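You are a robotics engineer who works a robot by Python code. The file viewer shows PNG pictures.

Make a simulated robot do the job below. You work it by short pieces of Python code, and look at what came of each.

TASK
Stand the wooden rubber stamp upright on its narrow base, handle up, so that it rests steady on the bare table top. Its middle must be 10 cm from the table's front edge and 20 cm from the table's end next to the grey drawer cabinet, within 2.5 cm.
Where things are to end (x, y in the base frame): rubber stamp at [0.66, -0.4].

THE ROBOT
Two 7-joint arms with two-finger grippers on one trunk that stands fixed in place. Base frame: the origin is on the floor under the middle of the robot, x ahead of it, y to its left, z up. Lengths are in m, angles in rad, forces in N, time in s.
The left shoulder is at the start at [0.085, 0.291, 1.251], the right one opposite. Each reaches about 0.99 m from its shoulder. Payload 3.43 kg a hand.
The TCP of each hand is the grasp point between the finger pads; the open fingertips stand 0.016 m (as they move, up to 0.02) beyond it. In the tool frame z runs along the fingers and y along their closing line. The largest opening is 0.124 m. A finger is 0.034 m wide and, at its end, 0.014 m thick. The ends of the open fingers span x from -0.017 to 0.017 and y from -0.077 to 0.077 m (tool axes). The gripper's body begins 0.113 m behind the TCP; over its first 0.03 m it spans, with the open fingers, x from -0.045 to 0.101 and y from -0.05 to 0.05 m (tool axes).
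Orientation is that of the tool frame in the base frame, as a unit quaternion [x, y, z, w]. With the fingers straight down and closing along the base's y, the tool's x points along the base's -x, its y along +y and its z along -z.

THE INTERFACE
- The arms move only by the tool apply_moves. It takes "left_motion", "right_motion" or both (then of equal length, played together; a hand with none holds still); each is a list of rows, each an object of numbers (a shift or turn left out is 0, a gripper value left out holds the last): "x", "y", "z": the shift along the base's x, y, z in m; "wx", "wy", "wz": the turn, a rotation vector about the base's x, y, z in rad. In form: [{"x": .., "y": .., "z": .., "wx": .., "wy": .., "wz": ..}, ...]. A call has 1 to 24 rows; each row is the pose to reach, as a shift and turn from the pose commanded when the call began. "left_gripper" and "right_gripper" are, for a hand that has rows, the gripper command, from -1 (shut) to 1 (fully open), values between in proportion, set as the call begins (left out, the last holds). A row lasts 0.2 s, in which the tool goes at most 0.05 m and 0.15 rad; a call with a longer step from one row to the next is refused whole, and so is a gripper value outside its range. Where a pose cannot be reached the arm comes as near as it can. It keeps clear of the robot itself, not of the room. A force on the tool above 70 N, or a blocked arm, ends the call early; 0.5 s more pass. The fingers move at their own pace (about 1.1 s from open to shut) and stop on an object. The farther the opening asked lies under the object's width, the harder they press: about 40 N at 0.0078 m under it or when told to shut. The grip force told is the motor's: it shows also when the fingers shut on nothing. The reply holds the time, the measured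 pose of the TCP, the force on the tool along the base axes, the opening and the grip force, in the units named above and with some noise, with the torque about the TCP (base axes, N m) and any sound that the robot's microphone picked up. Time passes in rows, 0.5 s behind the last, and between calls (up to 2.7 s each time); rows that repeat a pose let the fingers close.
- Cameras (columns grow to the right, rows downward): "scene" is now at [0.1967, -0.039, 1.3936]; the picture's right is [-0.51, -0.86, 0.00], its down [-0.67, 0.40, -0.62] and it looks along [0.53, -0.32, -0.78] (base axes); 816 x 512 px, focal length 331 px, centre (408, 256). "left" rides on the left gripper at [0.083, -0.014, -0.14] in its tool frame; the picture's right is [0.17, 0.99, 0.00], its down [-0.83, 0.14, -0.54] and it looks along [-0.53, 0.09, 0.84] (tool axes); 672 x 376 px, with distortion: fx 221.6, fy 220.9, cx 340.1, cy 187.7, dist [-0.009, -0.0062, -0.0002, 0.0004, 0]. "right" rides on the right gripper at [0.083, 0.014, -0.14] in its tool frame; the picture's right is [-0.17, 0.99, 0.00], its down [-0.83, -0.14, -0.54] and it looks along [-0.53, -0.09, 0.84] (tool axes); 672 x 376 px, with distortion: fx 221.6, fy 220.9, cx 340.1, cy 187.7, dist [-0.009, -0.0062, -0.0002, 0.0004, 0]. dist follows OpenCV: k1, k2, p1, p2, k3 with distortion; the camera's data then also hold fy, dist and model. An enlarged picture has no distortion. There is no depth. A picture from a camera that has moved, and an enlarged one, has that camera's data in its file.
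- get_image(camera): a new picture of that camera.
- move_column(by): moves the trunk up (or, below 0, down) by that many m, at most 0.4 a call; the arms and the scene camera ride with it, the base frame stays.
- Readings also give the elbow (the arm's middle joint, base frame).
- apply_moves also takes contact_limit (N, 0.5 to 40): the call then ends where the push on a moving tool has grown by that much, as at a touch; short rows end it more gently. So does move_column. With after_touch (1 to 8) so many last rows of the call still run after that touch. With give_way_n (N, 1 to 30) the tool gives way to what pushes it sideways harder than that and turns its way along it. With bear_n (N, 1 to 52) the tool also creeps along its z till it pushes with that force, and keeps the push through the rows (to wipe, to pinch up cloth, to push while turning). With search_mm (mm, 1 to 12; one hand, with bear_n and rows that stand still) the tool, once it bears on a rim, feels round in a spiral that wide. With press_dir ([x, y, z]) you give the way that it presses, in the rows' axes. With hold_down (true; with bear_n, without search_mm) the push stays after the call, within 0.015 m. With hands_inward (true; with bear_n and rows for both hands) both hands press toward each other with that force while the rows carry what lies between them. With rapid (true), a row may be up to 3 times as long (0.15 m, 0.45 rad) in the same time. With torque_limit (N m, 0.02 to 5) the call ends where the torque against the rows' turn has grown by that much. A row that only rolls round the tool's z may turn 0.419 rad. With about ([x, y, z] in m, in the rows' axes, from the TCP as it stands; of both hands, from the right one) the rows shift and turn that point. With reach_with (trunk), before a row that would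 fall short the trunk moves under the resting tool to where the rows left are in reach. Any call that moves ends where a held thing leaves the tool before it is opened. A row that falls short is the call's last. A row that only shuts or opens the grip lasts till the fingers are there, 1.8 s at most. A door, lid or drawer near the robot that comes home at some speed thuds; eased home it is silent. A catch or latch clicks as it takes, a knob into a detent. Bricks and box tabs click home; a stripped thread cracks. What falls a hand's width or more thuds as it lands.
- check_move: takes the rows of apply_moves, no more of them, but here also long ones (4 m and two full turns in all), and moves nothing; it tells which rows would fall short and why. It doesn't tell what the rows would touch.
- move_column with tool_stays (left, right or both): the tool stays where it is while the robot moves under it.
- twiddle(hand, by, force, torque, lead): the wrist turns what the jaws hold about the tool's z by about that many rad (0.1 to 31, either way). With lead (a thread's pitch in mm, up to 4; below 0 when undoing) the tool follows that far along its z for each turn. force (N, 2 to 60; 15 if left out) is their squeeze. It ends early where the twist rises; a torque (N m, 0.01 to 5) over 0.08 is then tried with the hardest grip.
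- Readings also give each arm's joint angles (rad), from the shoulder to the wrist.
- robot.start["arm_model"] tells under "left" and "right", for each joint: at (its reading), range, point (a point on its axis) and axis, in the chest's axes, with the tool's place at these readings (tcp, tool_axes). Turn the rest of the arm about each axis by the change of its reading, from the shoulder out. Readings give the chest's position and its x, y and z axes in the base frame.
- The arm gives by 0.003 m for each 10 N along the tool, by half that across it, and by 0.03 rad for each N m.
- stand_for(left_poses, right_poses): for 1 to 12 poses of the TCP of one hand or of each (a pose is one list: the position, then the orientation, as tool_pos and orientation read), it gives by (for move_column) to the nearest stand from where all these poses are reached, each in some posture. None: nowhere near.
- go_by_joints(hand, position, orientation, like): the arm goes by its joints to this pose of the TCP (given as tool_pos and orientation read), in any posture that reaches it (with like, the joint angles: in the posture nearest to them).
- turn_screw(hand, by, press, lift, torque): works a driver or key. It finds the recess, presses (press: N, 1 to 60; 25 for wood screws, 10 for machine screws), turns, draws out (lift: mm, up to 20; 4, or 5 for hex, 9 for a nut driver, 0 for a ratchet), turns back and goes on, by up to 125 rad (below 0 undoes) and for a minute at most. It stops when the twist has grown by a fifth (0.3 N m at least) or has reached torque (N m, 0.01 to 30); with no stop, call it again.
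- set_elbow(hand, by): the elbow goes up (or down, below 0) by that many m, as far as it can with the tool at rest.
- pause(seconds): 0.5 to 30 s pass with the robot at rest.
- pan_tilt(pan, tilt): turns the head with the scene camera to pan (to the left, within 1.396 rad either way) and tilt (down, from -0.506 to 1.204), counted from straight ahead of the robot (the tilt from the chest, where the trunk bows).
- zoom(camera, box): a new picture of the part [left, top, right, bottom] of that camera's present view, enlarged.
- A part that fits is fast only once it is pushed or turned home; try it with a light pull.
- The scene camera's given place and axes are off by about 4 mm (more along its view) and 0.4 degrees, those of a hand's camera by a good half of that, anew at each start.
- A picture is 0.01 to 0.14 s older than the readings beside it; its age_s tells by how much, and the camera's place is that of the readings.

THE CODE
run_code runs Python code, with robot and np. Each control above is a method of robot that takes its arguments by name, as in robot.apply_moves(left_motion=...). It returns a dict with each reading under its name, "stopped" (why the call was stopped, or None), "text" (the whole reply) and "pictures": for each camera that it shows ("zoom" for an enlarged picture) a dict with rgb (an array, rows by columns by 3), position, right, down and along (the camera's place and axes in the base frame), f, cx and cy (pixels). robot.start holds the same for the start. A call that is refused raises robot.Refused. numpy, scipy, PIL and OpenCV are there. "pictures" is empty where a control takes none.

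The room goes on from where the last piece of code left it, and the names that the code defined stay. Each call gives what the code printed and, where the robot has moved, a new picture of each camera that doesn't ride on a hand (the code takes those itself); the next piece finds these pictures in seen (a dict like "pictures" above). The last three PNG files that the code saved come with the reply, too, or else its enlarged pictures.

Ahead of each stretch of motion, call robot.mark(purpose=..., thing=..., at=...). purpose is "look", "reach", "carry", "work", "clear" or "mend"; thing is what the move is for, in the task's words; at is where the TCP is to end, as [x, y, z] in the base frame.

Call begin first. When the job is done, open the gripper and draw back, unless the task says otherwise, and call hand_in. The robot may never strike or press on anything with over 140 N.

Request:
begin()

```text
The code runs in /workdir/runs/start0.
time_s: 0.0
left_tool_pos: [0.4003, 0.371, 1.2447]
left_orientation: [0.0, 1.0, 0.0, 0.0]
left_force: [-1.3, -0.2, -0.1]
left_wrist_torque: [-0.05, 0.0, 0.02]
left_gripper_width: 0.124
left_finger_force: 0.1
left_joint angles: [0.457, 2.47, 0.571, 2.126, -1.262, 0.939, 2.597]
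left_elbow: [0.1333, 0.5188, 1.5589]
right_tool_pos: [0.4582, -0.5425, 1.0739]
right_orientation: [0.0, 1.0, 0.0, 0.0]
right_force: [0.9, 0.4, -0.9]
right_wrist_torque: [-0.01, -0.01, 0.0]
right_gripper_width: 0.1242
right_finger_force: 0.0
right_joint angles: [0.192, 2.131, 0.314, 1.923, -1.302, 0.463, 2.171]
right_elbow: [0.1859, -0.6116, 1.4409]
trunk travel left (down, up): [-0.407, 0.184]
chest position: [0.0675, 0.0001, 1.2612]
chest axes: [[0.8622, 0.0002, -0.5066], [-0.0002, 1.0, 0.0], [0.5066, 0.0001, 0.8622]]
head pan, tilt: [-0.538, 0.901]
at 0 s; pictures: scene
```

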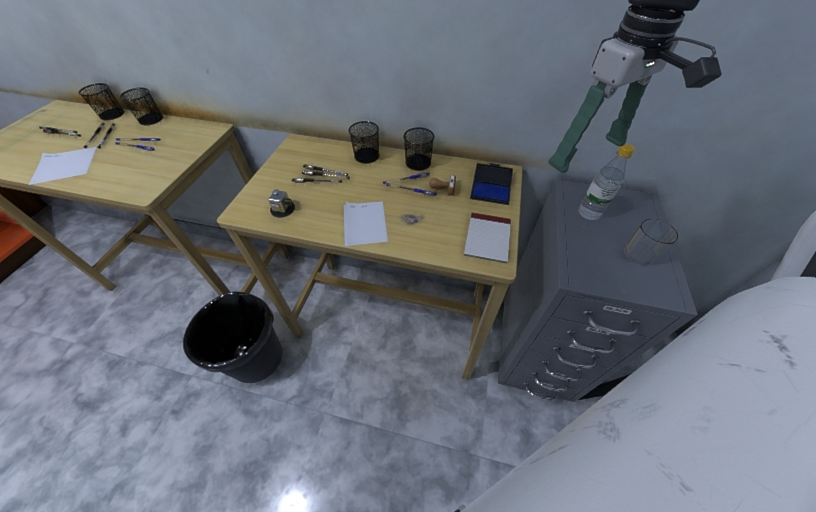

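```python
from PIL import Image
print({k:v for k,v in robot.start.items() if k not in('pictures','text')})
p=robot.start['pictures']['scene']
print({k:v for k,v in p.items() if k!='rgb'})
z1=robot.zoom(camera='scene',box=[340,130,540,290])
z2=robot.zoom(camera='scene',box=[400,158,486,212])
for z in (z1,z2):
    q=z['pictures']['zoom'];print(q['rgb'].shape,{k:v for k,v in q.items() if k!='rgb'})
```

```text
{'stopped': None, 'time_s': 0.0, 'left_tool_pos': [0.4003, 0.371, 1.2447], 'left_orientation': [0.0, 1.0, 0.0, 0.0], 'left_force': [-1.3, -0.2, -0.1], 'left_wrist_torque': [-0.05, 0.0, 0.02], 'left_gripper_width': 0.124, 'left_finger_force': 0.1, 'left_joint angles': [0.457, 2.47, 0.571, 2.126, -1.262, 0.939, 2.597], 'left_elbow': [0.1333, 0.5188, 1.5589], 'right_tool_pos': [0.4582, -0.5425, 1.0739], 'right_orientation': [0.0, 1.0, 0.0, 0.0], 'right_force': [0.9, 0.4, -0.9], 'right_wrist_torque': [-0.01, -0.01, 0.0], 'right_gripper_width': 0.1242, 'right_finger_force': 0.0, 'right_joint angles': [0.192, 2.131, 0.314, 1.923, -1.302, 0.463, 2.171], 'right_elbow': [0.1859, -0.6116, 1.4409], 'trunk travel left (down, up)': [-0.407, 0.184], 'chest position': [0.0675, 0.0001, 1.2612], 'chest axes': [[0.8622, 0.0002, -0.5066], [-0.0002, 1.0, 0.0], [0.5066, 0.0001, 0.8622]], 'head pan, tilt': [-0.538, 0.901], 'arm_model': {'left': {'at': [0.4564, 2.46912, 0.5709, 2.12616, -1.26222, 0.93846, 2.59635], 'range': [[-1.15192, 2.96706], [-0.40143, 2.56563], [-2.56563, 2.56563], [0.03491, 2.51327], [-1.46608, 1.46608], [-2.00713, 2.00713], [-3.00197, 3.00197]], 'point': [[0.02, 0.216, 0.0], [0.02, 0.291, 0.0], [-0.0198, 0.3629, 0.0811], [-0.0932, 0.5171, 0.2918], [0.0995, 0.3379, 0.3778], [0.1712, 0.3715, 0.365], [0.1991, 0.3715, 0.3175]], 'axis': [[0.0, -1.0, 0.0], [0.8976, 0.0, 0.4408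], [0.3448, -0.6229, -0.7022], [0.716, 0.6583, -0.2323], [-0.027, -0.3064, -0.9515], [-0.4471, 0.8551, -0.2627], [-0.5066, 0.0, 0.8622]], 'slides': [False, False, False, False, False, False, False], 'tcp': [0.2953, 0.3715, 0.1537], 'tool_axes': [[-0.8622, 0.0001, -0.5066], [0.0, 1.0, 0.0001], [0.5066, 0.0, -0.8622]]}, 'right': {'at': [0.19129, 2.13052, 0.31486, 1.92265, -1.30167, 0.46199, 2.17084], 'range': [[-1.15192, 2.96706], [-0.40143, 2.56563], [-2.56563, 2.56563], [0.03491, 2.51327], [-1.46608, 1.46608], [-2.00713, 2.00713], [-3.00197, 3.00197]], 'point': [[0.02, -0.2161, 0.0], [0.02, -0.291, 0.0], [0.0083, -0.3888, 0.0602], [0.0095, -0.6118, 0.2147], [0.2539, -0.5128, 0.299], [0.3077, -0.5423, 0.2473], [0.3356, -0.5423, 0.1999]], 'axis': [[0.0, -1.0, 0.0], [-0.9818, 0.0, -0.1901], [-0.101, -0.8474, 0.5213], [-0.4572, 0.5049, 0.7321], [0.2098, -0.7388, 0.6405], [0.7115, 0.5646, 0.4183], [0.5068, -0.0001, -0.8621]], 'slides': [False, False, False, False, False, False, False], 'tcp': [0.4319, -0.5423, 0.0361], 'tool_axes': [[-0.8621, 0.0, -0.5068], [0.0001, 1.0, -0.0001], [0.5068, -0.0001, -0.8621]]}}}
{'position': array([ 0.1967, -0.039 ,  1.3936]), 'right': array([-0.5117, -0.8591,  0.    ]), 'down': array([-0.6737,  0.4013, -0.6205]), 'along': array([ 0.5331, -0.3176, -0.7842]), 'f': 331.3, 'cx': 408.0, 'cy': 256.0, 'age_s': 0.029}
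(512, 816, 3) {'position': array([ 0.1967, -0.039 ,  1.3936]), 'right': array([-0.5117, -0.8591,  0.    ]), 'down': array([-0.6737,  0.4013, -0.6205]), 'along': array([ 0.5331, -0.3176, -0.7842]), 'f': 1060.2, 'cx': 305.6, 'cy': 403.2, 'age_s': 0.029}
(512, 816, 3) {'position': array([ 0.1967, -0.039 ,  1.3936]), 'right': array([-0.5117, -0.8591,  0.    ]), 'down': array([-0.6737,  0.4013, -0.6205]), 'along': array([ 0.5331, -0.3176, -0.7842]), 'f': 3141.3, 'cx': 76.1, 'cy': 929.2, 'age_s': 0.029}
at 0 s; pictures: 002_zoom.png, 003_zoom.png
```

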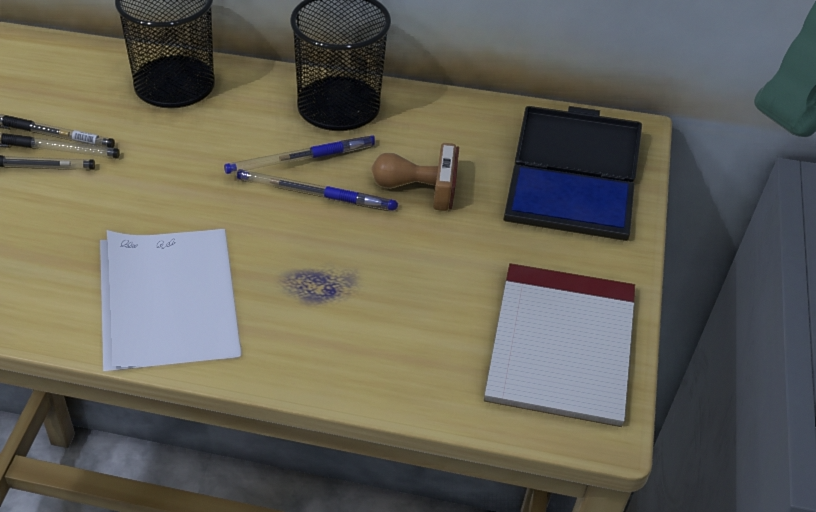

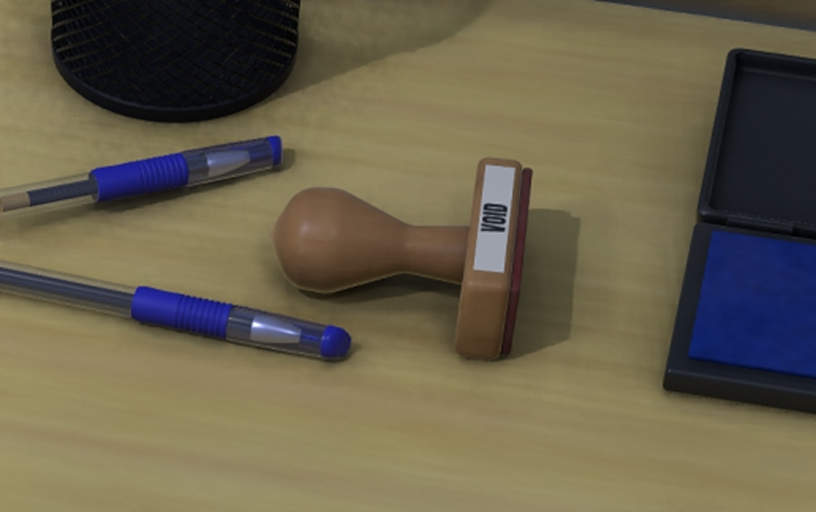

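```python
import cv2
R0=robot.get_image(camera='right')['pictures']['right']
L0=robot.get_image(camera='left')['pictures']['left']
S0=robot.get_image(camera='scene')['pictures']['scene']
for n,p in(('R0',R0),('L0',L0)):
    print({k:v for k,v in p.items() if k!='rgb'})
    Image.fromarray(p['rgb']).resize((1344,752),Image.LANCZOS).save(n+'.png')
```

```text
{'position': array([ 0.3758, -0.5291,  1.2133]), 'right': array([ 0.1642,  0.9864, -0.0019]), 'down': array([ 0.8303, -0.1371,  0.5401]), 'along': array([ 0.5325, -0.0902, -0.8416]), 'f': 221.6, 'cx': 340.1, 'cy': 187.7, 'fy': 220.9, 'dist': array([-0.009 , -0.0062, -0.0002,  0.0004,  0.    ]), 'model': 'radial', 'age_s': 0.026}
{'position': array([0.3184, 0.3585, 1.3823]), 'right': array([-0.166 ,  0.9862, -0.001 ]), 'down': array([0.8304, 0.1403, 0.5392]), 'along': array([ 0.5318,  0.0886, -0.8422]), 'f': 221.6, 'cx': 340.1, 'cy': 187.7, 'fy': 220.9, 'dist': array([-0.009 , -0.0062, -0.0002,  0.0004,  0.    ]), 'model': 'radial', 'age_s': 0.045}
at 0 s; pictures: R0.png, L0.png
```

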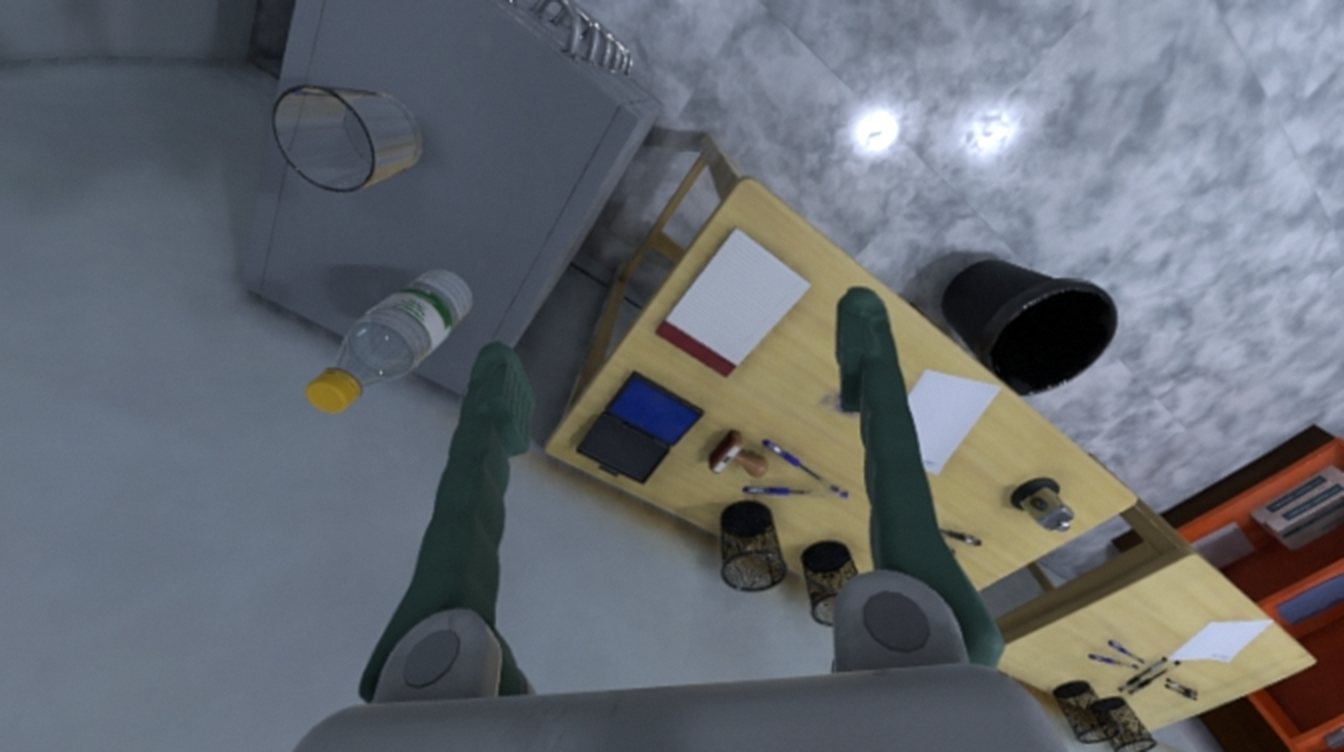

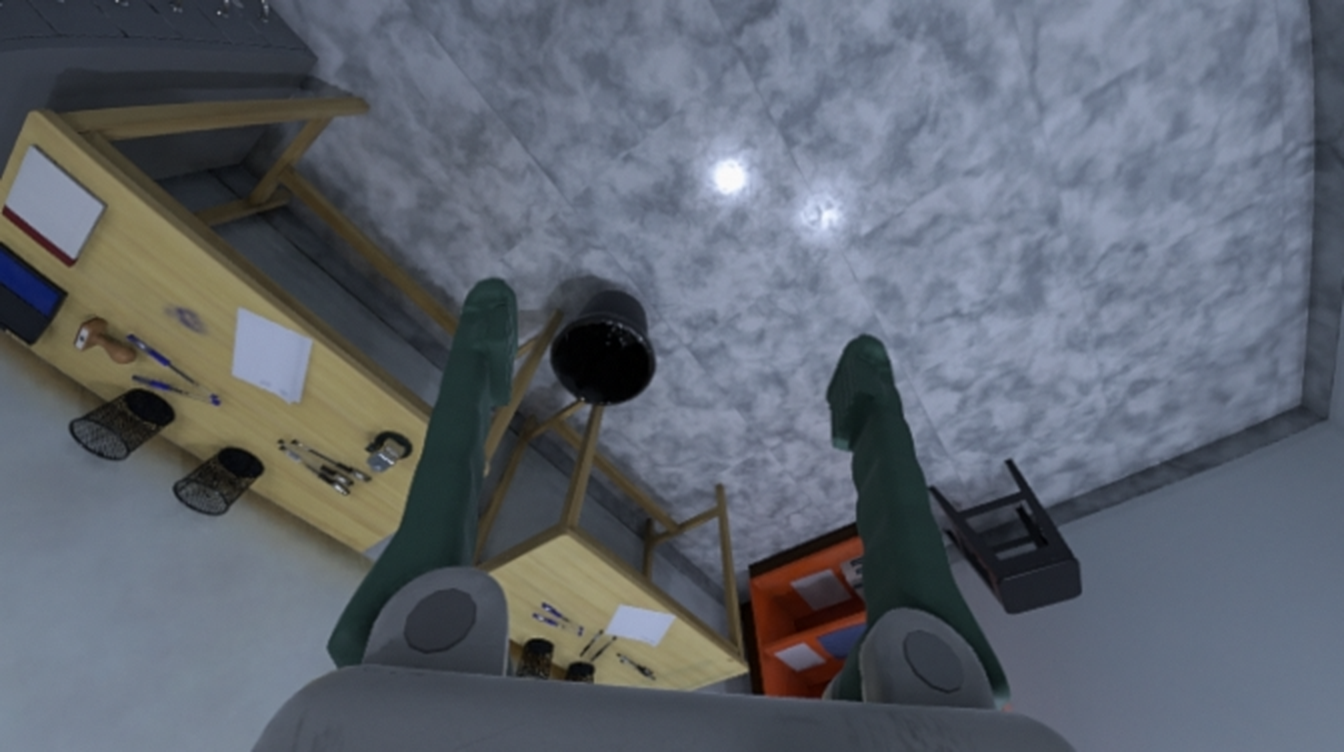

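```python
ZR1=robot.zoom(camera='right',box=[265,75,540,305])['pictures']['zoom']
ZR2=robot.zoom(camera='right',box=[335,200,435,260])['pictures']['zoom']
ZL1=robot.zoom(camera='left',box=[0,50,200,220])['pictures']['zoom']
ZS1=z1['pictures']['zoom'];ZS2=z2['pictures']['zoom']
for q in (ZR1,ZR2,ZL1):
    print(q['rgb'].shape,{k:v for k,v in q.items() if k!='rgb'})
```

```text
(378, 672, 3) {'position': array([ 0.3758, -0.5291,  1.2133]), 'right': array([ 0.1642,  0.9864, -0.0019]), 'down': array([ 0.8303, -0.1371,  0.5401]), 'along': array([ 0.5325, -0.0902, -0.8416]), 'f': 356.4, 'cx': 233.0, 'cy': 184.7, 'age_s': 0.026}
(378, 672, 3) {'position': array([ 0.3758, -0.5291,  1.2133]), 'right': array([ 0.1642,  0.9864, -0.0019]), 'down': array([ 0.8303, -0.1371,  0.5401]), 'along': array([ 0.5325, -0.0902, -0.8416]), 'f': 1382.7, 'cx': 54.9, 'cy': -76.8, 'age_s': 0.026}
(378, 672, 3) {'position': array([0.3184, 0.3585, 1.3823]), 'right': array([-0.166 ,  0.9862, -0.001 ]), 'down': array([0.8304, 0.1403, 0.5392]), 'along': array([ 0.5318,  0.0886, -0.8422]), 'f': 442.1, 'cx': 811.1, 'cy': 307.4, 'age_s': 0.045}
at 0 s; pictures: 007_zoom.png, 008_zoom.png, 009_zoom.png
```

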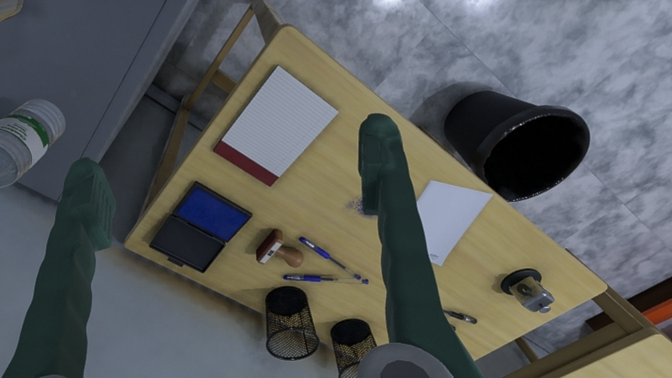

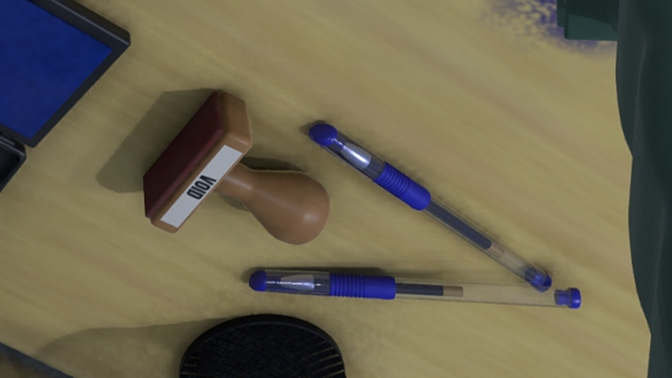

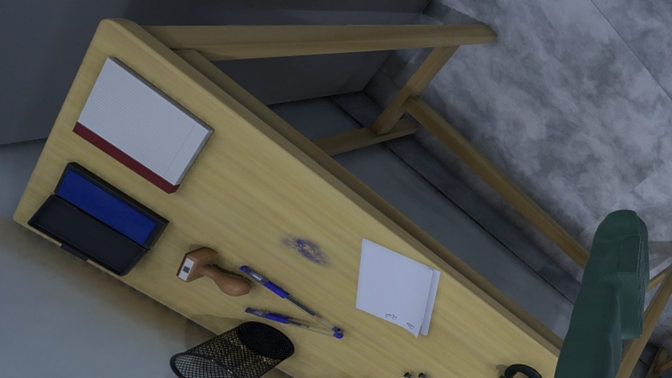

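```python
def ray(p,u,v):
    if 'dist' in p:
        K=np.array([[p['f'],0,p['cx']],[0,p['fy'],p['cy']],[0,0,1]])
        x,y=cv2.undistortPoints(np.array([[[u,v]]],float),K,np.array(p['dist']))[0,0]
    else: x,y=(u-p['cx'])/p['f'],(v-p['cy'])/p['f']
    d=np.array(p['along'])+x*np.array(p['right'])+y*np.array(p['down'])
    return np.array(p['position']),d/np.linalg.norm(d)
def tri(*obs):
    A=np.zeros((3,3));b=np.zeros(3);rs=[ray(*o) for o in obs]
    for o,d in rs:
        M=np.eye(3)-np.outer(d,d);A+=M;b+=M@o
    X=np.linalg.solve(A,b)
    return X,[round(float(np.linalg.norm(np.cross(X-o,d))),4) for o,d in rs]
def onz(p,u,v,z):
    o,d=ray(p,u,v);return o+d*(z-o[2])/d[2]
def proj(p,X):
    d=np.array(X)-p['position'];a=d@p['along']
    return np.array([p['cx']+p['f']*(d@p['right'])/a,p['cy']+p.get('fy',p['f'])*(d@p['down'])/a])
np.set_printoptions(precision=4,suppress=True)
print('pad FR',tri((ZS1,624,418),(ZR1,278,65),(ZL1,108,57)))
print('pad FL',tri((ZS1,486,395),(ZR1,337,111),(ZL1,211,131)))
print('pad BL',tri((ZS1,510,264),(ZR1,270,186),(ZL1,170,193)))
print('pad BR',tri((ZS1,635,285),(ZR1,213,150),(ZL1,73,130)))
print('paper FR',tri((ZS1,241,357),(ZR1,431,181),(ZL1,362,238)))
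print('pen1 cap',tri((ZS2,337,342),(ZR2,322,134),(ZL1,244,269)))
print('pen2 cap',tri((ZS2,275,151),(ZR2,258,281),(ZL1,248,310)))
print('knob',tri((ZS2,325,239),(ZR2,294,209),(ZL1,238,285)))
print('VOID',tri((ZS2,494,218),(ZR2,202,187),(ZL1,186,269)))
for n,a,b in(('lab near-handle',(474,270),(241,153)),('lab near-rubber',(504,272),(225,145)),('lab far-handle',(486,165),(177,227)),('lab far-rubber',(515,167),(161,219))):
    print(n,tri((ZS2,*a),(ZR2,*b)))
ZL2=robot.zoom(camera='left',box=[25,145,115,205])['pictures']['zoom']
```

```text
pad FR (array([ 0.496 , -0.4945,  0.7569]), [0.0031, 0.0024, 0.0013])
pad FL (array([ 0.5711, -0.4214,  0.7527]), [0.0036, 0.0022, 0.0016])
pad BL (array([ 0.6743, -0.5238,  0.7558]), [0.0033, 0.0024, 0.0014])
pad BR (array([ 0.5992, -0.5975,  0.7573]), [0.0031, 0.0023, 0.0011])
paper FR (array([ 0.707 , -0.2799,  0.75  ]), [0.0045, 0.0039, 0.0006])
pen1 cap (array([ 0.7915, -0.4823,  0.7542]), [0.0041, 0.0018, 0.0025])
pen2 cap (array([ 0.8783, -0.5173,  0.7536]), [0.0031, 0.0019, 0.0014])
knob (array([ 0.8223, -0.4981,  0.7636]), [0.003, 0.0034, 0.0021])
VOID (array([ 0.7886, -0.5366,  0.7802]), [0.003, 0.002, 0.0012])
lab near-handle (array([ 0.7701, -0.5178,  0.7819]), [0.0022, 0.0022])
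lab near-rubber (array([ 0.7635, -0.5239,  0.7831]), [0.0022, 0.0022])
lab far-handle (array([ 0.8073, -0.5488,  0.7828]), [0.0019, 0.0019])
lab far-rubber (array([ 0.8007, -0.5549,  0.7838]), [0.0018, 0.0018])
at 0 s; pictures: 010_zoom.png
```

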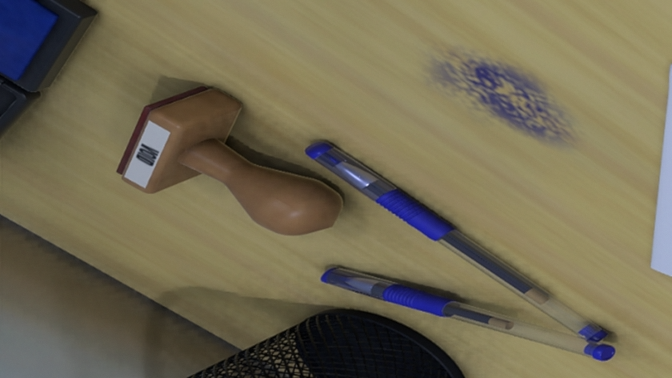

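```python
ZT=0.748
for n,uv in dict(stain=(318,286),stainL=(280,280),stainR=(357,280),fe1=(0,355),fe2=(625,478),re1=(652,455),re2=(671,125),be1=(0,22),be2=(660,114),cup2=(339,103),cup1=(174,80)).items():
    print(n,onz(ZS1,*uv,ZT))
print(proj(ZS1,[.66,-.4,ZT]))
def topview(p,z,x0=0.35,x1=1.15,y0=-0.9,y1=-0.1,s=1100):
    n=int((x1-x0)*s);m=int((y1-y0)*s)
    X,Y=np.meshgrid(np.linspace(x1,x0,n),np.linspace(y1,y0,m),indexing='ij')
    d=np.stack([X,Y,np.full_like(X,z)],-1)-p['position'];a=d@p['along']
    u=p['cx']+p['f']*(d@p['right'])/a;v=p['cy']+p['f']*(d@p['down'])/a
    im=cv2.remap(np.ascontiguousarray(p['rgb']),u.astype('f4'),v.astype('f4'),cv2.INTER_CUBIC)
    for x in np.arange(np.ceil(x0*10)/10,x1,.1):
        r=int((x1-x)*s);cv2.line(im,(0,r),(m,r),(255,255,255),1);cv2.putText(im,'x%.1f'%x,(2,r-2),0,.4,(255,0,0))
    for y in np.arange(np.ceil(y0*10)/10,y1,.1):
        c=int((y1-y)*s);cv2.line(im,(c,0),(c,n),(255,255,255),1);cv2.putText(im,'y%.1f'%y,(c+2,12),0,.4,(255,0,0))
    cv2.circle(im,(int((y1+.4)*s),int((x1-.66)*s)),int(.025*s),(255,0,0),1)
    return im
ZS3=robot.zoom(camera='scene',box=[330,100,700,330])['pictures']['zoom']
Image.fromarray(topview(ZS3,ZT)).save('top.png')
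Image.fromarray(ZS3['rgb']).save('zs3.png')
print('bottle cap',tri((S0,626,149),(R0,165,196)))
print('bottle base',tri((S0,589,211),(R0,222,148)))
print('cab corner',tri((S0,560,289),(R0,331,52)))
```

```text
stain [ 0.7394 -0.3746  0.748 ]
stainL [ 0.7622 -0.3504  0.748 ]
stainR [ 0.7285 -0.407   0.748 ]
fe1 [ 0.8041 -0.1143  0.748 ]
fe2 [ 0.4551 -0.4664  0.748 ]
re1 [ 0.4606 -0.4977  0.748 ]
re2 [ 0.751 -0.786  0.748]
be1 [ 1.2585 -0.2855  0.748 ]
be2 [ 0.7697 -0.7889  0.748 ]
cup2 [ 0.9476 -0.5252  0.748 ]
cup1 [ 1.0668 -0.4006  0.748 ]
[394.8515 334.3053]
bottle cap (array([ 0.5169, -0.8191,  0.9439]), [0.0012, 0.0012])
bottle base (array([ 0.525, -0.834,  0.732]), [0.0021, 0.0021])
cab corner (array([ 0.3769, -0.5489,  0.7496]), [0.0045, 0.0045])
at 0 s; pictures: top.png, zs3.png
```

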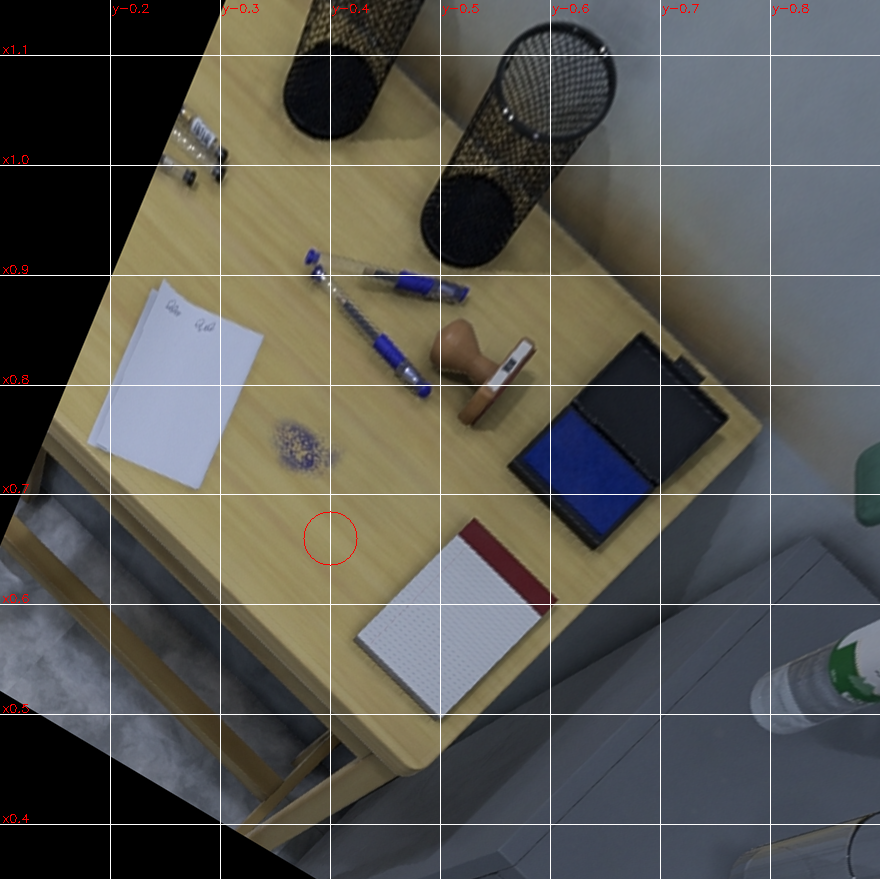

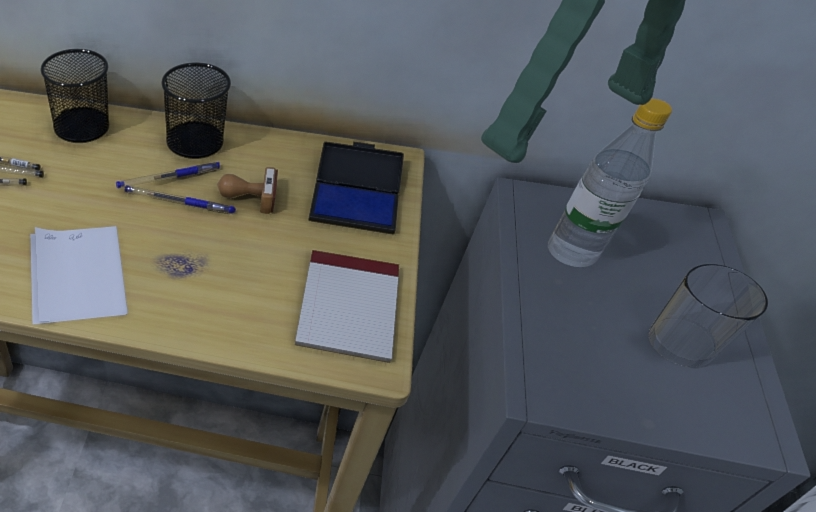

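```python
from scipy.spatial.transform import Rotation as Rot
ZF=robot.zoom(camera='scene',box=[535,90,665,180])['pictures']['zoom']
ZF2=robot.zoom(camera='right',box=[205,160,305,240])['pictures']['zoom']
ZF3=robot.zoom(camera='scene',box=[520,0,760,180])['pictures']['zoom']
up=np.array([0,0,1.])
def grasp_R(ang,t,s):
    a=np.array([np.cos(ang),np.sin(ang),0])
    z=-np.sin(t)*a-np.cos(t)*up; x=s*(np.cos(t)*a-np.sin(t)*up)
    return Rot.from_matrix(np.c_[x,np.cross(z,x),z])
def place_R(ang,t,s):
    a=np.array([np.cos(ang),np.sin(ang),0])
    z=-np.sin(t)*up+np.cos(t)*a; x=s*(np.cos(t)*up+np.sin(t)*a)
    return Rot.from_matrix(np.c_[x,np.cross(z,x),z])
for s in (1,-1):
  for t in (0,15,30,45):
    g=[0.82,-0.50,0.775]+list(grasp_R(np.radians(48),np.radians(t),s).as_quat())
    for h in('right','left'):
        r=robot.stand_for(**{h+'_poses':[[float(v) for v in g]]})
        print(s,t,h,r['text'][:200].replace('\n',' | '))
```

```text
1 0 right by: -0.3
1 0 left by: None
1 15 right by: None
1 15 left by: None
1 30 right by: None
1 30 left by: None
1 45 right by: None
1 45 left by: None
-1 0 right by: -0.3
-1 0 left by: None
-1 15 right by: None
-1 15 left by: None
-1 30 right by: None
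-1 30 left by: None
-1 45 right by: None
-1 45 left by: None
at 0 s; pictures: scene, 012_zoom.png, 013_zoom.png, 014_zoom.png
```

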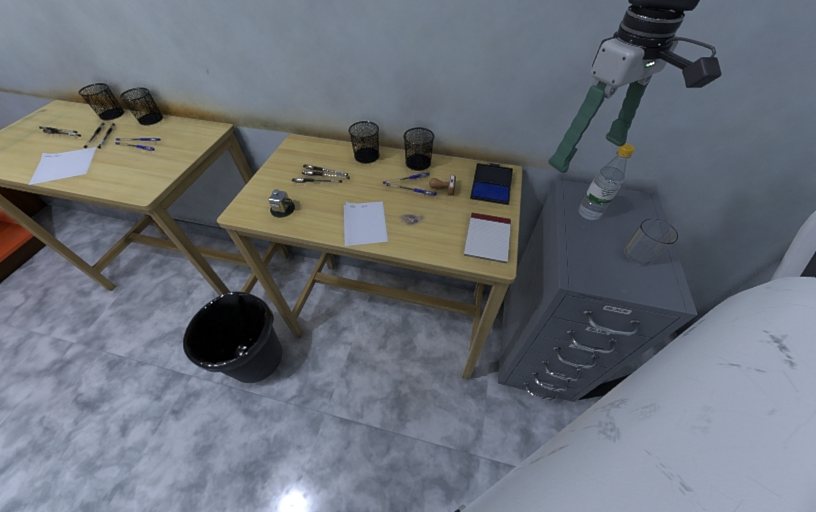

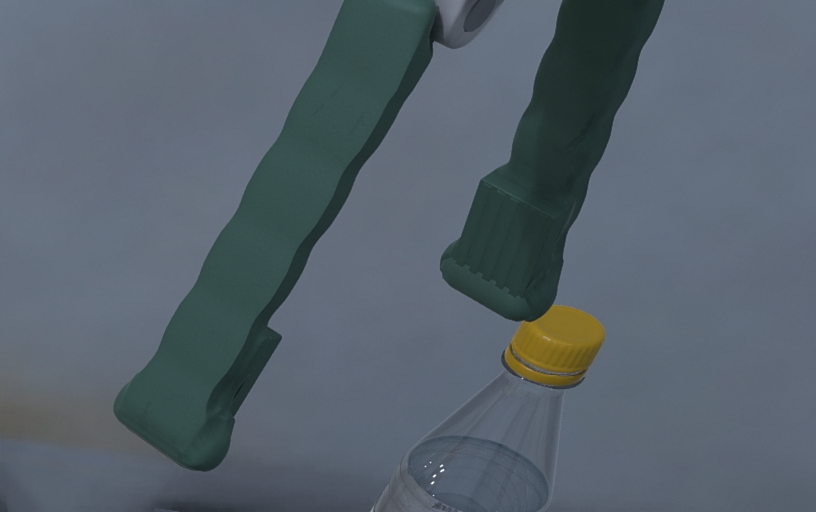

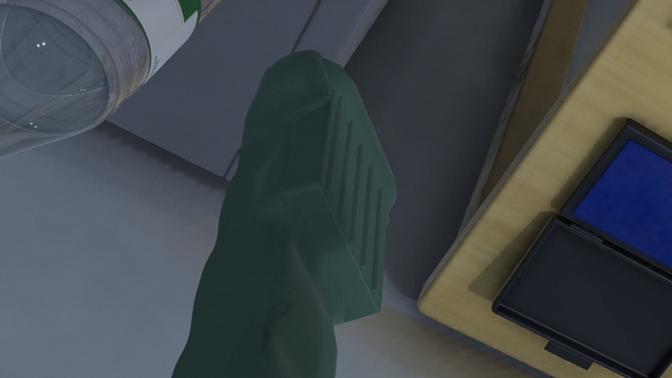

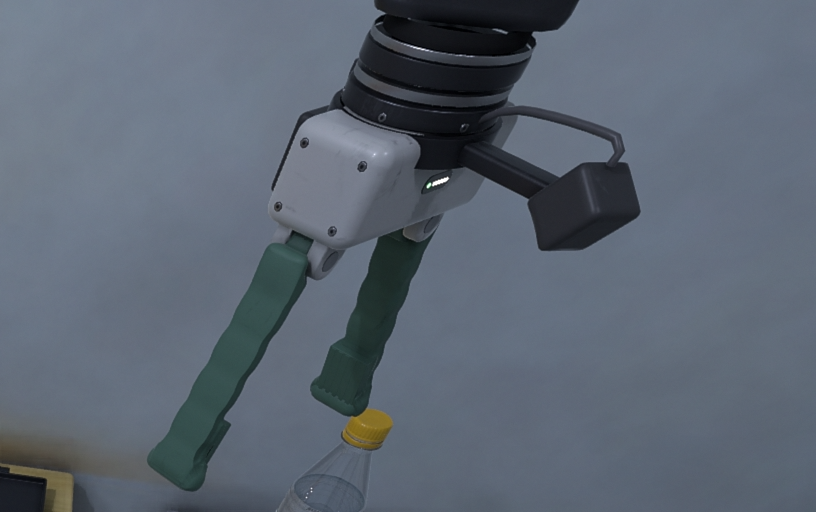

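```python
def crop(p,box,k,name,step=20):
    x0,y0,x1,y1=box
    im=cv2.resize(np.ascontiguousarray(p['rgb'][y0:y1,x0:x1]),None,fx=k,fy=k,interpolation=cv2.INTER_CUBIC)
    im=np.clip(im.astype(float)*1.5,0,255).astype('u1')
    q=dict(p);q['rgb']=im;q['f']=p['f']*k;q['cx']=(p['cx']-x0)*k;q['cy']=(p['cy']-y0)*k
    Image.fromarray(im).save(name);return q
CS=crop(ZS2,(240,130,560,380),3,'cs.png')
CR=crop(ZR2,(120,70,380,300),4,'cr.png')
CL=crop(ZL2,(100,70,370,290),4,'cl.png')
```

```text
at 0 s; pictures: cs.png, cr.png, cl.png
```

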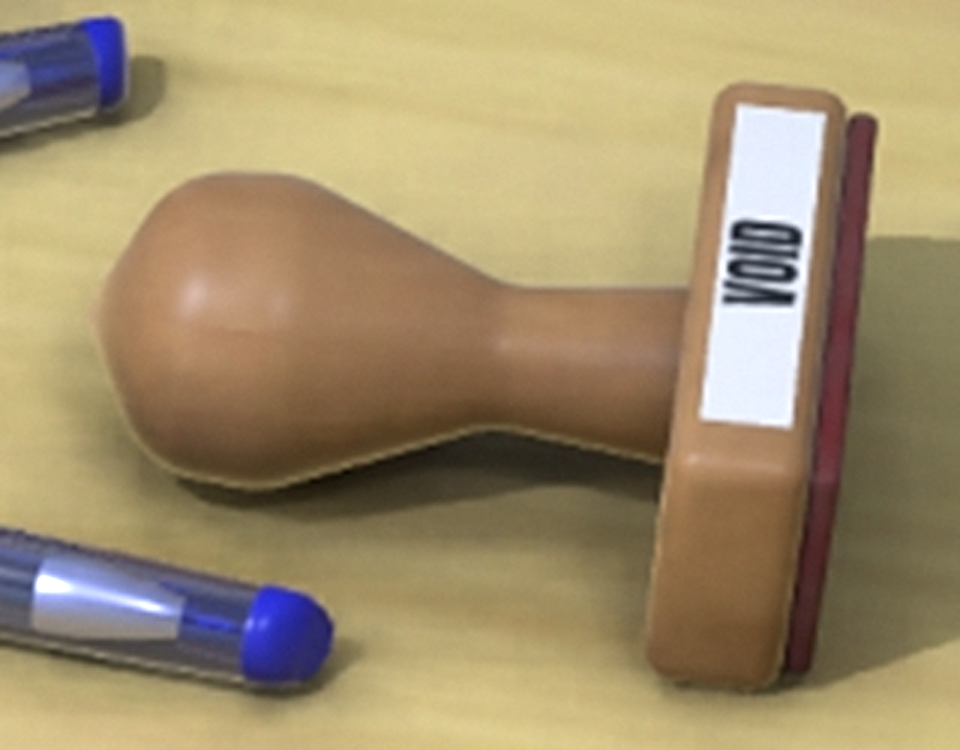

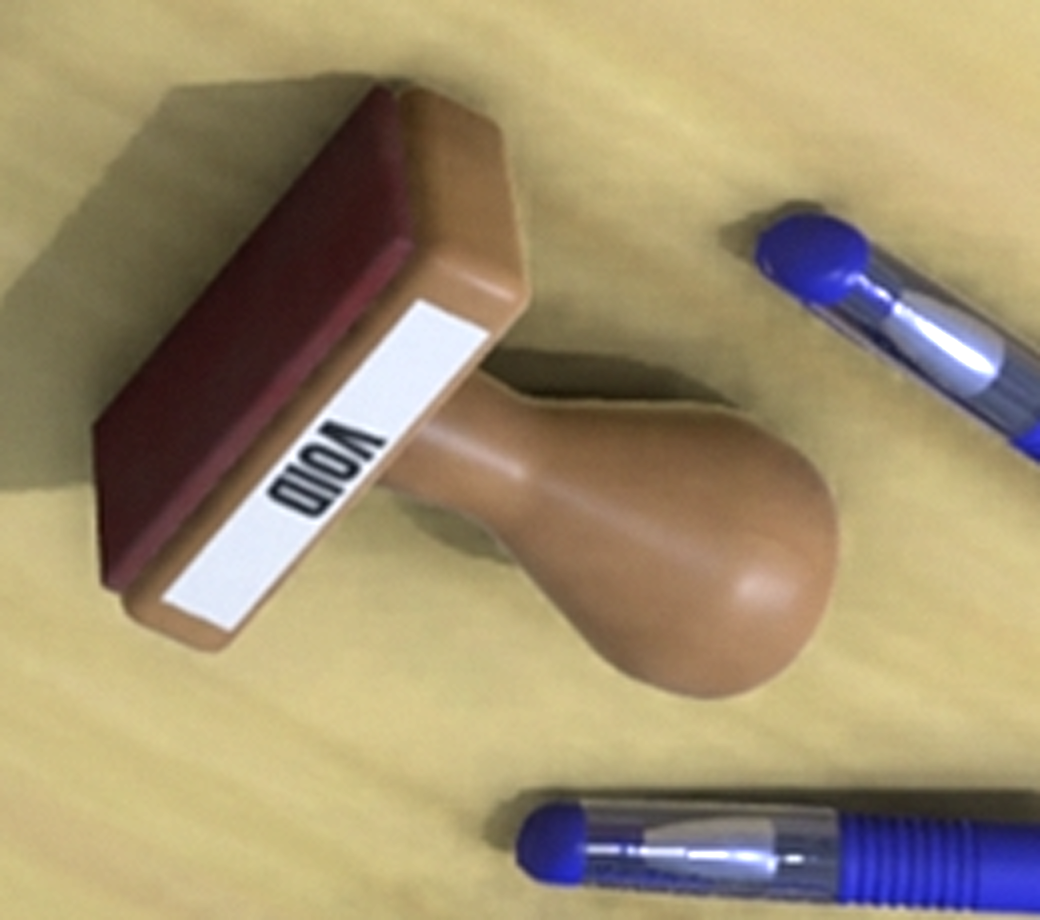

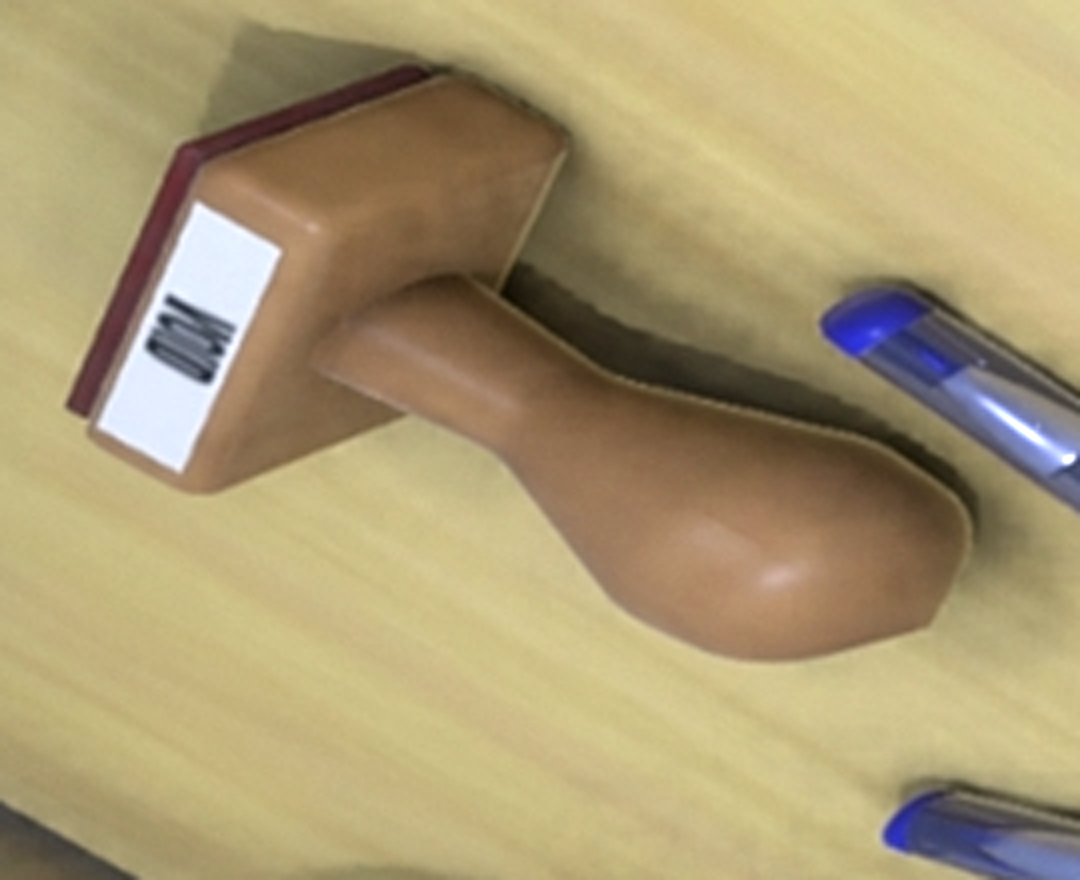

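```python
from scipy.optimize import least_squares
OBS={
'padFR':[('S',ZS1,624,418),('R',ZR1,278,65),('L',ZL1,108,57)],
'padFL':[('S',ZS1,486,395),('R',ZR1,337,111),('L',ZL1,211,131)],
'padBL':[('S',ZS1,510,264),('R',ZR1,270,186),('L',ZL1,170,193)],
'padBR':[('S',ZS1,635,285),('R',ZR1,213,150),('L',ZL1,73,130)],
'paperFR':[('S',ZS1,241,357),('R',ZR1,431,181),('L',ZL1,362,238)],
'lNH':[('S',CS,700,418),('R',CR,489,334),('L',CL,282,250)],
'lNR':[('S',CS,793,427),('R',CR,419,298),('L',CL,197,201)],
'lFH':[('S',CS,738,104),('R',CR,229,631),('L',CL,180,474)],
'lFR':[('S',CS,826,112),('R',CR,161,598),('L',CL,96,429)],
'rubTN':[('S',CS,838,478),('R',CR,392,238),('L',CL,179,146)],
'rubTF':[('S',CS,878,116),('R',CR,102,581),('L',CL,66,406)],
'rubBN':[('S',CS,810,674),('R',CR,376,85),('L',CL,410,64)],
'tip':[('S',CS,91,318),('L',CL,930,627)],
'knob':[('S',CS,250,330),('R',CR,692,548)],
'pen1':[('S',CS,286,635),('R',CR,812,258),('L',CL,876,320)],
'pen1tip':[('S',CS,333,640),('L',CL,822,318)],
}
def adj(p,d):
    q=dict(p);r=Rot.from_rotvec(d[3:])
    q['position']=p['position']+d[:3]
    for k in('right','down','along'):q[k]=r.apply(p[k])
    return q
names=list(OBS)
X0=np.array([tri(*[o[1:] for o in OBS[n]])[0] for n in names])
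sig={'S':np.r_[[.003]*3,[.005]*3],'R':np.r_[[.0018]*3,[.003]*3],'L':np.r_[[.0018]*3,[.003]*3]}
def res(v):
    D={'S':v[:6],'R':v[6:12],'L':v[12:18]};X=v[18:].reshape(-1,3);r=[D[k]/sig[k] for k in D]
    for n,x in zip(names,X):
        for c,p,u,w in OBS[n]:
            s=1.0 if p['f']<2000 else 4
            r.append((proj(adj(p,D[c]),x)-[u,w])/s)
    return np.concatenate(r)
sol=least_squares(res,np.r_[np.zeros(18),X0.ravel()],loss='soft_l1',x_scale=.001)
D={'S':sol.x[:6],'R':sol.x[6:12],'L':sol.x[12:18]};P=dict(zip(names,sol.x[18:].reshape(-1,3)))
print(D,np.abs(sol.fun).max())
b=(P['lFH']+P['lFR']-P['lNH']-P['lNR']+P['rubTF']-P['rubTN']);print(b/np.linalg.norm(b));b[2]=0;b/=np.linalg.norm(b);a=np.cross(up,b)
O=(P['rubTF']+P['rubBN'])/2
print('a',a,np.degrees(np.arctan2(a[1],a[0])),'O',O)
for n in names: print(n,P[n],np.array([(P[n]-O)@a,(P[n]-O)@b,(P[n]-O)[2]]))
dep=(P['knob']-CS['position'])@CS['along'];print('mm/px',dep/CS['f']*1000)
```

```text
{'S': array([ 0.0012, -0.0005, -0.0001,  0.0057, -0.0058, -0.0008]), 'R': array([-0.0008, -0.0001,  0.0003, -0.0008,  0.0004,  0.0008]), 'L': array([ 0.0004,  0.0002, -0.0002,  0.    ,  0.0006,  0.0009])} 4.488513829343319
[ 0.7703 -0.6376  0.0035]
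a [ 0.6377  0.7703 -0.    ] 50.38306085363271 O [ 0.7853 -0.5437  0.7632]
padFR [ 0.4978 -0.4934  0.7561] [-0.1446 -0.2535 -0.0072]
padFL [ 0.5729 -0.4202  0.7518] [-0.0403 -0.2424 -0.0114]
padBL [ 0.6766 -0.5232  0.7545] [-0.0535 -0.0968 -0.0088]
padBR [ 0.6011 -0.5967  0.756 ] [-0.1582 -0.1081 -0.0072]
paperFR [ 0.7082 -0.278   0.7496] [ 0.1555 -0.2289 -0.0136]
lNH [ 0.7755 -0.5173  0.7785] [ 0.0141 -0.0244  0.0152]
lNR [ 0.7695 -0.5241  0.7784] [ 0.0051 -0.0247  0.0152]
lFH [ 0.8139 -0.5491  0.7786] [0.0141 0.0255 0.0153]
lFR [ 0.8081 -0.5559  0.7786] [0.0051 0.0253 0.0153]
rubTN [ 0.7635 -0.5259  0.7755] [-0.0002 -0.0282  0.0123]
rubTF [ 0.8073 -0.5622  0.7758] [-0.0002  0.0287  0.0125]
rubBN [ 0.7633 -0.5253  0.7507] [ 0.0002 -0.0287 -0.0125]
tip [ 0.8355 -0.4843  0.7634] [0.0778 0.0008 0.0002]
knob [ 0.8255 -0.4975  0.763 ] [ 0.0612  0.0014 -0.0003]
pen1 [ 0.7929 -0.4808  0.7537] [ 0.0533 -0.0343 -0.0095]
pen1tip [ 0.789  -0.4837  0.7553] [ 0.0486 -0.0355 -0.0079]
mm/px 0.10349859812142341
at 0 s; pictures: none, as the robot has not moved
```

```python
AM=robot.start['arm_model']['right']
def fk(q,chp,cha):
    R=np.eye(3);t=np.zeros(3);pts=[]
    for i in range(7):
        p=np.array(AM['point'][i]);pts.append(R@p+t)
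        r=Rot.from_rotvec(np.array(AM['axis'][i])*(q[i]-AM['at'][i])).as_matrix()
        t=R@(p-r@p)+t;R=R@r
    C=np.array(cha).T
    return C@(R@AM['tcp']+t)+chp,C@R@np.array(AM['tool_axes']).T,(C@np.array(pts).T).T+chp
st=robot.start
print(fk(st['right_joint angles'],st['chest position'],st['chest axes']))
ANG=np.arctan2(a[1],a[0])
def L(*x): return [float(v) for v in np.concatenate(x)]
G=O+0.057*a;G[2]=0.775
for t in (0,4,8,12):
  for r in (0,4,8,15):
    Rg=Rot.from_rotvec(-a*np.radians(r))*grasp_R(ANG,np.radians(t),1)
    print(t,r,Rg.as_matrix()[:,2],robot.stand_for(right_poses=[L(G,Rg.as_quat())])['text'])
for yaw in(-45,-30,-15,0,15):
    print(yaw,robot.stand_for(right_poses=[L([.66,-.4,.806],place_R(np.radians(yaw),np.radians(4),1).as_quat())])['text'])
for z in (1.0,1.05,1.1,1.15,1.2):
    print(z,robot.stand_for(right_poses=[L([G[0],G[1],z],grasp_R(ANG,0,1).as_quat())])['text'])
```

```text
(array([ 0.4579, -0.5421,  1.0736]), array([[-1.    ,  0.0001, -0.0008],
       [ 0.0001,  1.    , -0.    ],
       [ 0.0008, -0.0001, -1.    ]]), array([[ 0.0848, -0.216 ,  1.2511],
       [ 0.0848, -0.2909,  1.2511],
       [ 0.1052, -0.3887,  1.309 ],
       [ 0.1845, -0.6116,  1.4417],
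       [ 0.4379, -0.5126,  1.3905],
       [ 0.4581, -0.5421,  1.3186],
       [ 0.458 , -0.5421,  1.2636]]))
0 0 [ 0.  0. -1.] by: -0.3
0 4 [ 0.0537 -0.0445 -0.9976] by: -0.3
0 8 [ 0.1072 -0.0887 -0.9903] by: -0.4
0 15 [ 0.1994 -0.165  -0.9659] by: -0.3
4 0 [-0.0445 -0.0537 -0.9976] by: None
4 4 [ 0.0091 -0.0981 -0.9951] by: None
4 8 [ 0.0625 -0.1423 -0.9879] by: -0.4
4 15 [ 0.1544 -0.2184 -0.9636] by: -0.3
8 0 [-0.0887 -0.1072 -0.9903] by: None
8 4 [-0.0355 -0.1513 -0.9879] by: -0.3
8 8 [ 0.0174 -0.1951 -0.9806] by: -0.4
8 15 [ 0.1087 -0.2706 -0.9565] by: -0.3
12 0 [-0.1326 -0.1602 -0.9781] by: None
12 4 [-0.08   -0.2037 -0.9758] by: None
12 8 [-0.0277 -0.247  -0.9686] by: -0.4
12 15 [ 0.0624 -0.3216 -0.9448] by: -0.3
-45 by: 0.0
-30 by: 0.0
-15 by: 0.0
0 by: 0.0
15 by: 0.0
1.0 by: None
1.05 by: None
1.1 by: None
1.15 by: None
1.2 by: None
at 0 s; pictures: scene
```

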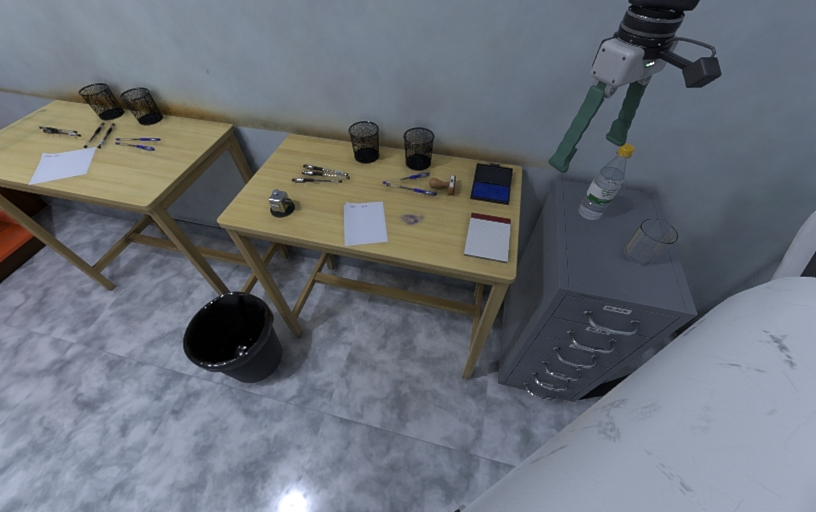

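```python
import time
t0=time.time()
def sf(pos,R): return robot.stand_for(right_poses=[L(pos,R.as_quat())])['by']
Rg0=grasp_R(ANG,0,1)
for z in (0.775,0.82,0.86):
    print(z,[(x,sf([x,-0.5,z],Rg0)) for x in (0.68,0.71,0.74,0.77,0.80,0.82,0.83,0.84,0.86)],time.time()-t0)
Rh=place_R(0,0,1)
for z in (0.85,0.95,1.05):
    print(z,[(x,sf([x,-0.29,z],Rh)) for x in (1.0,1.03,1.06,1.09,1.12,1.15,1.18,1.21)],time.time()-t0)
```

```text
0.775 [(0.68, -0.2), (0.71, -0.3), (0.74, -0.3), (0.77, -0.3), (0.8, -0.3), (0.82, -0.3), (0.83, None), (0.84, None), (0.86, None)] 0.677440881729126
0.82 [(0.68, -0.2), (0.71, -0.3), (0.74, -0.3), (0.77, -0.3), (0.8, None), (0.82, None), (0.83, None), (0.84, None), (0.86, None)] 1.5261602401733398
0.86 [(0.68, -0.2), (0.71, -0.2), (0.74, -0.2), (0.77, -0.2), (0.8, None), (0.82, None), (0.83, None), (0.84, None), (0.86, None)] 2.130096673965454
0.85 [(1.0, -0.4), (1.03, -0.4), (1.06, -0.4), (1.09, -0.4), (1.12, -0.4), (1.15, None), (1.18, None), (1.21, None)] 2.6769351959228516
0.95 [(1.0, -0.3), (1.03, -0.4), (1.06, -0.4), (1.09, -0.4), (1.12, -0.4), (1.15, None), (1.18, None), (1.21, None)] 3.2134673595428467
1.05 [(1.0, -0.3), (1.03, -0.3), (1.06, -0.3), (1.09, -0.3), (1.12, None), (1.15, None), (1.18, None), (1.21, None)] 3.735691785812378
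at 0 s; pictures: scene
```

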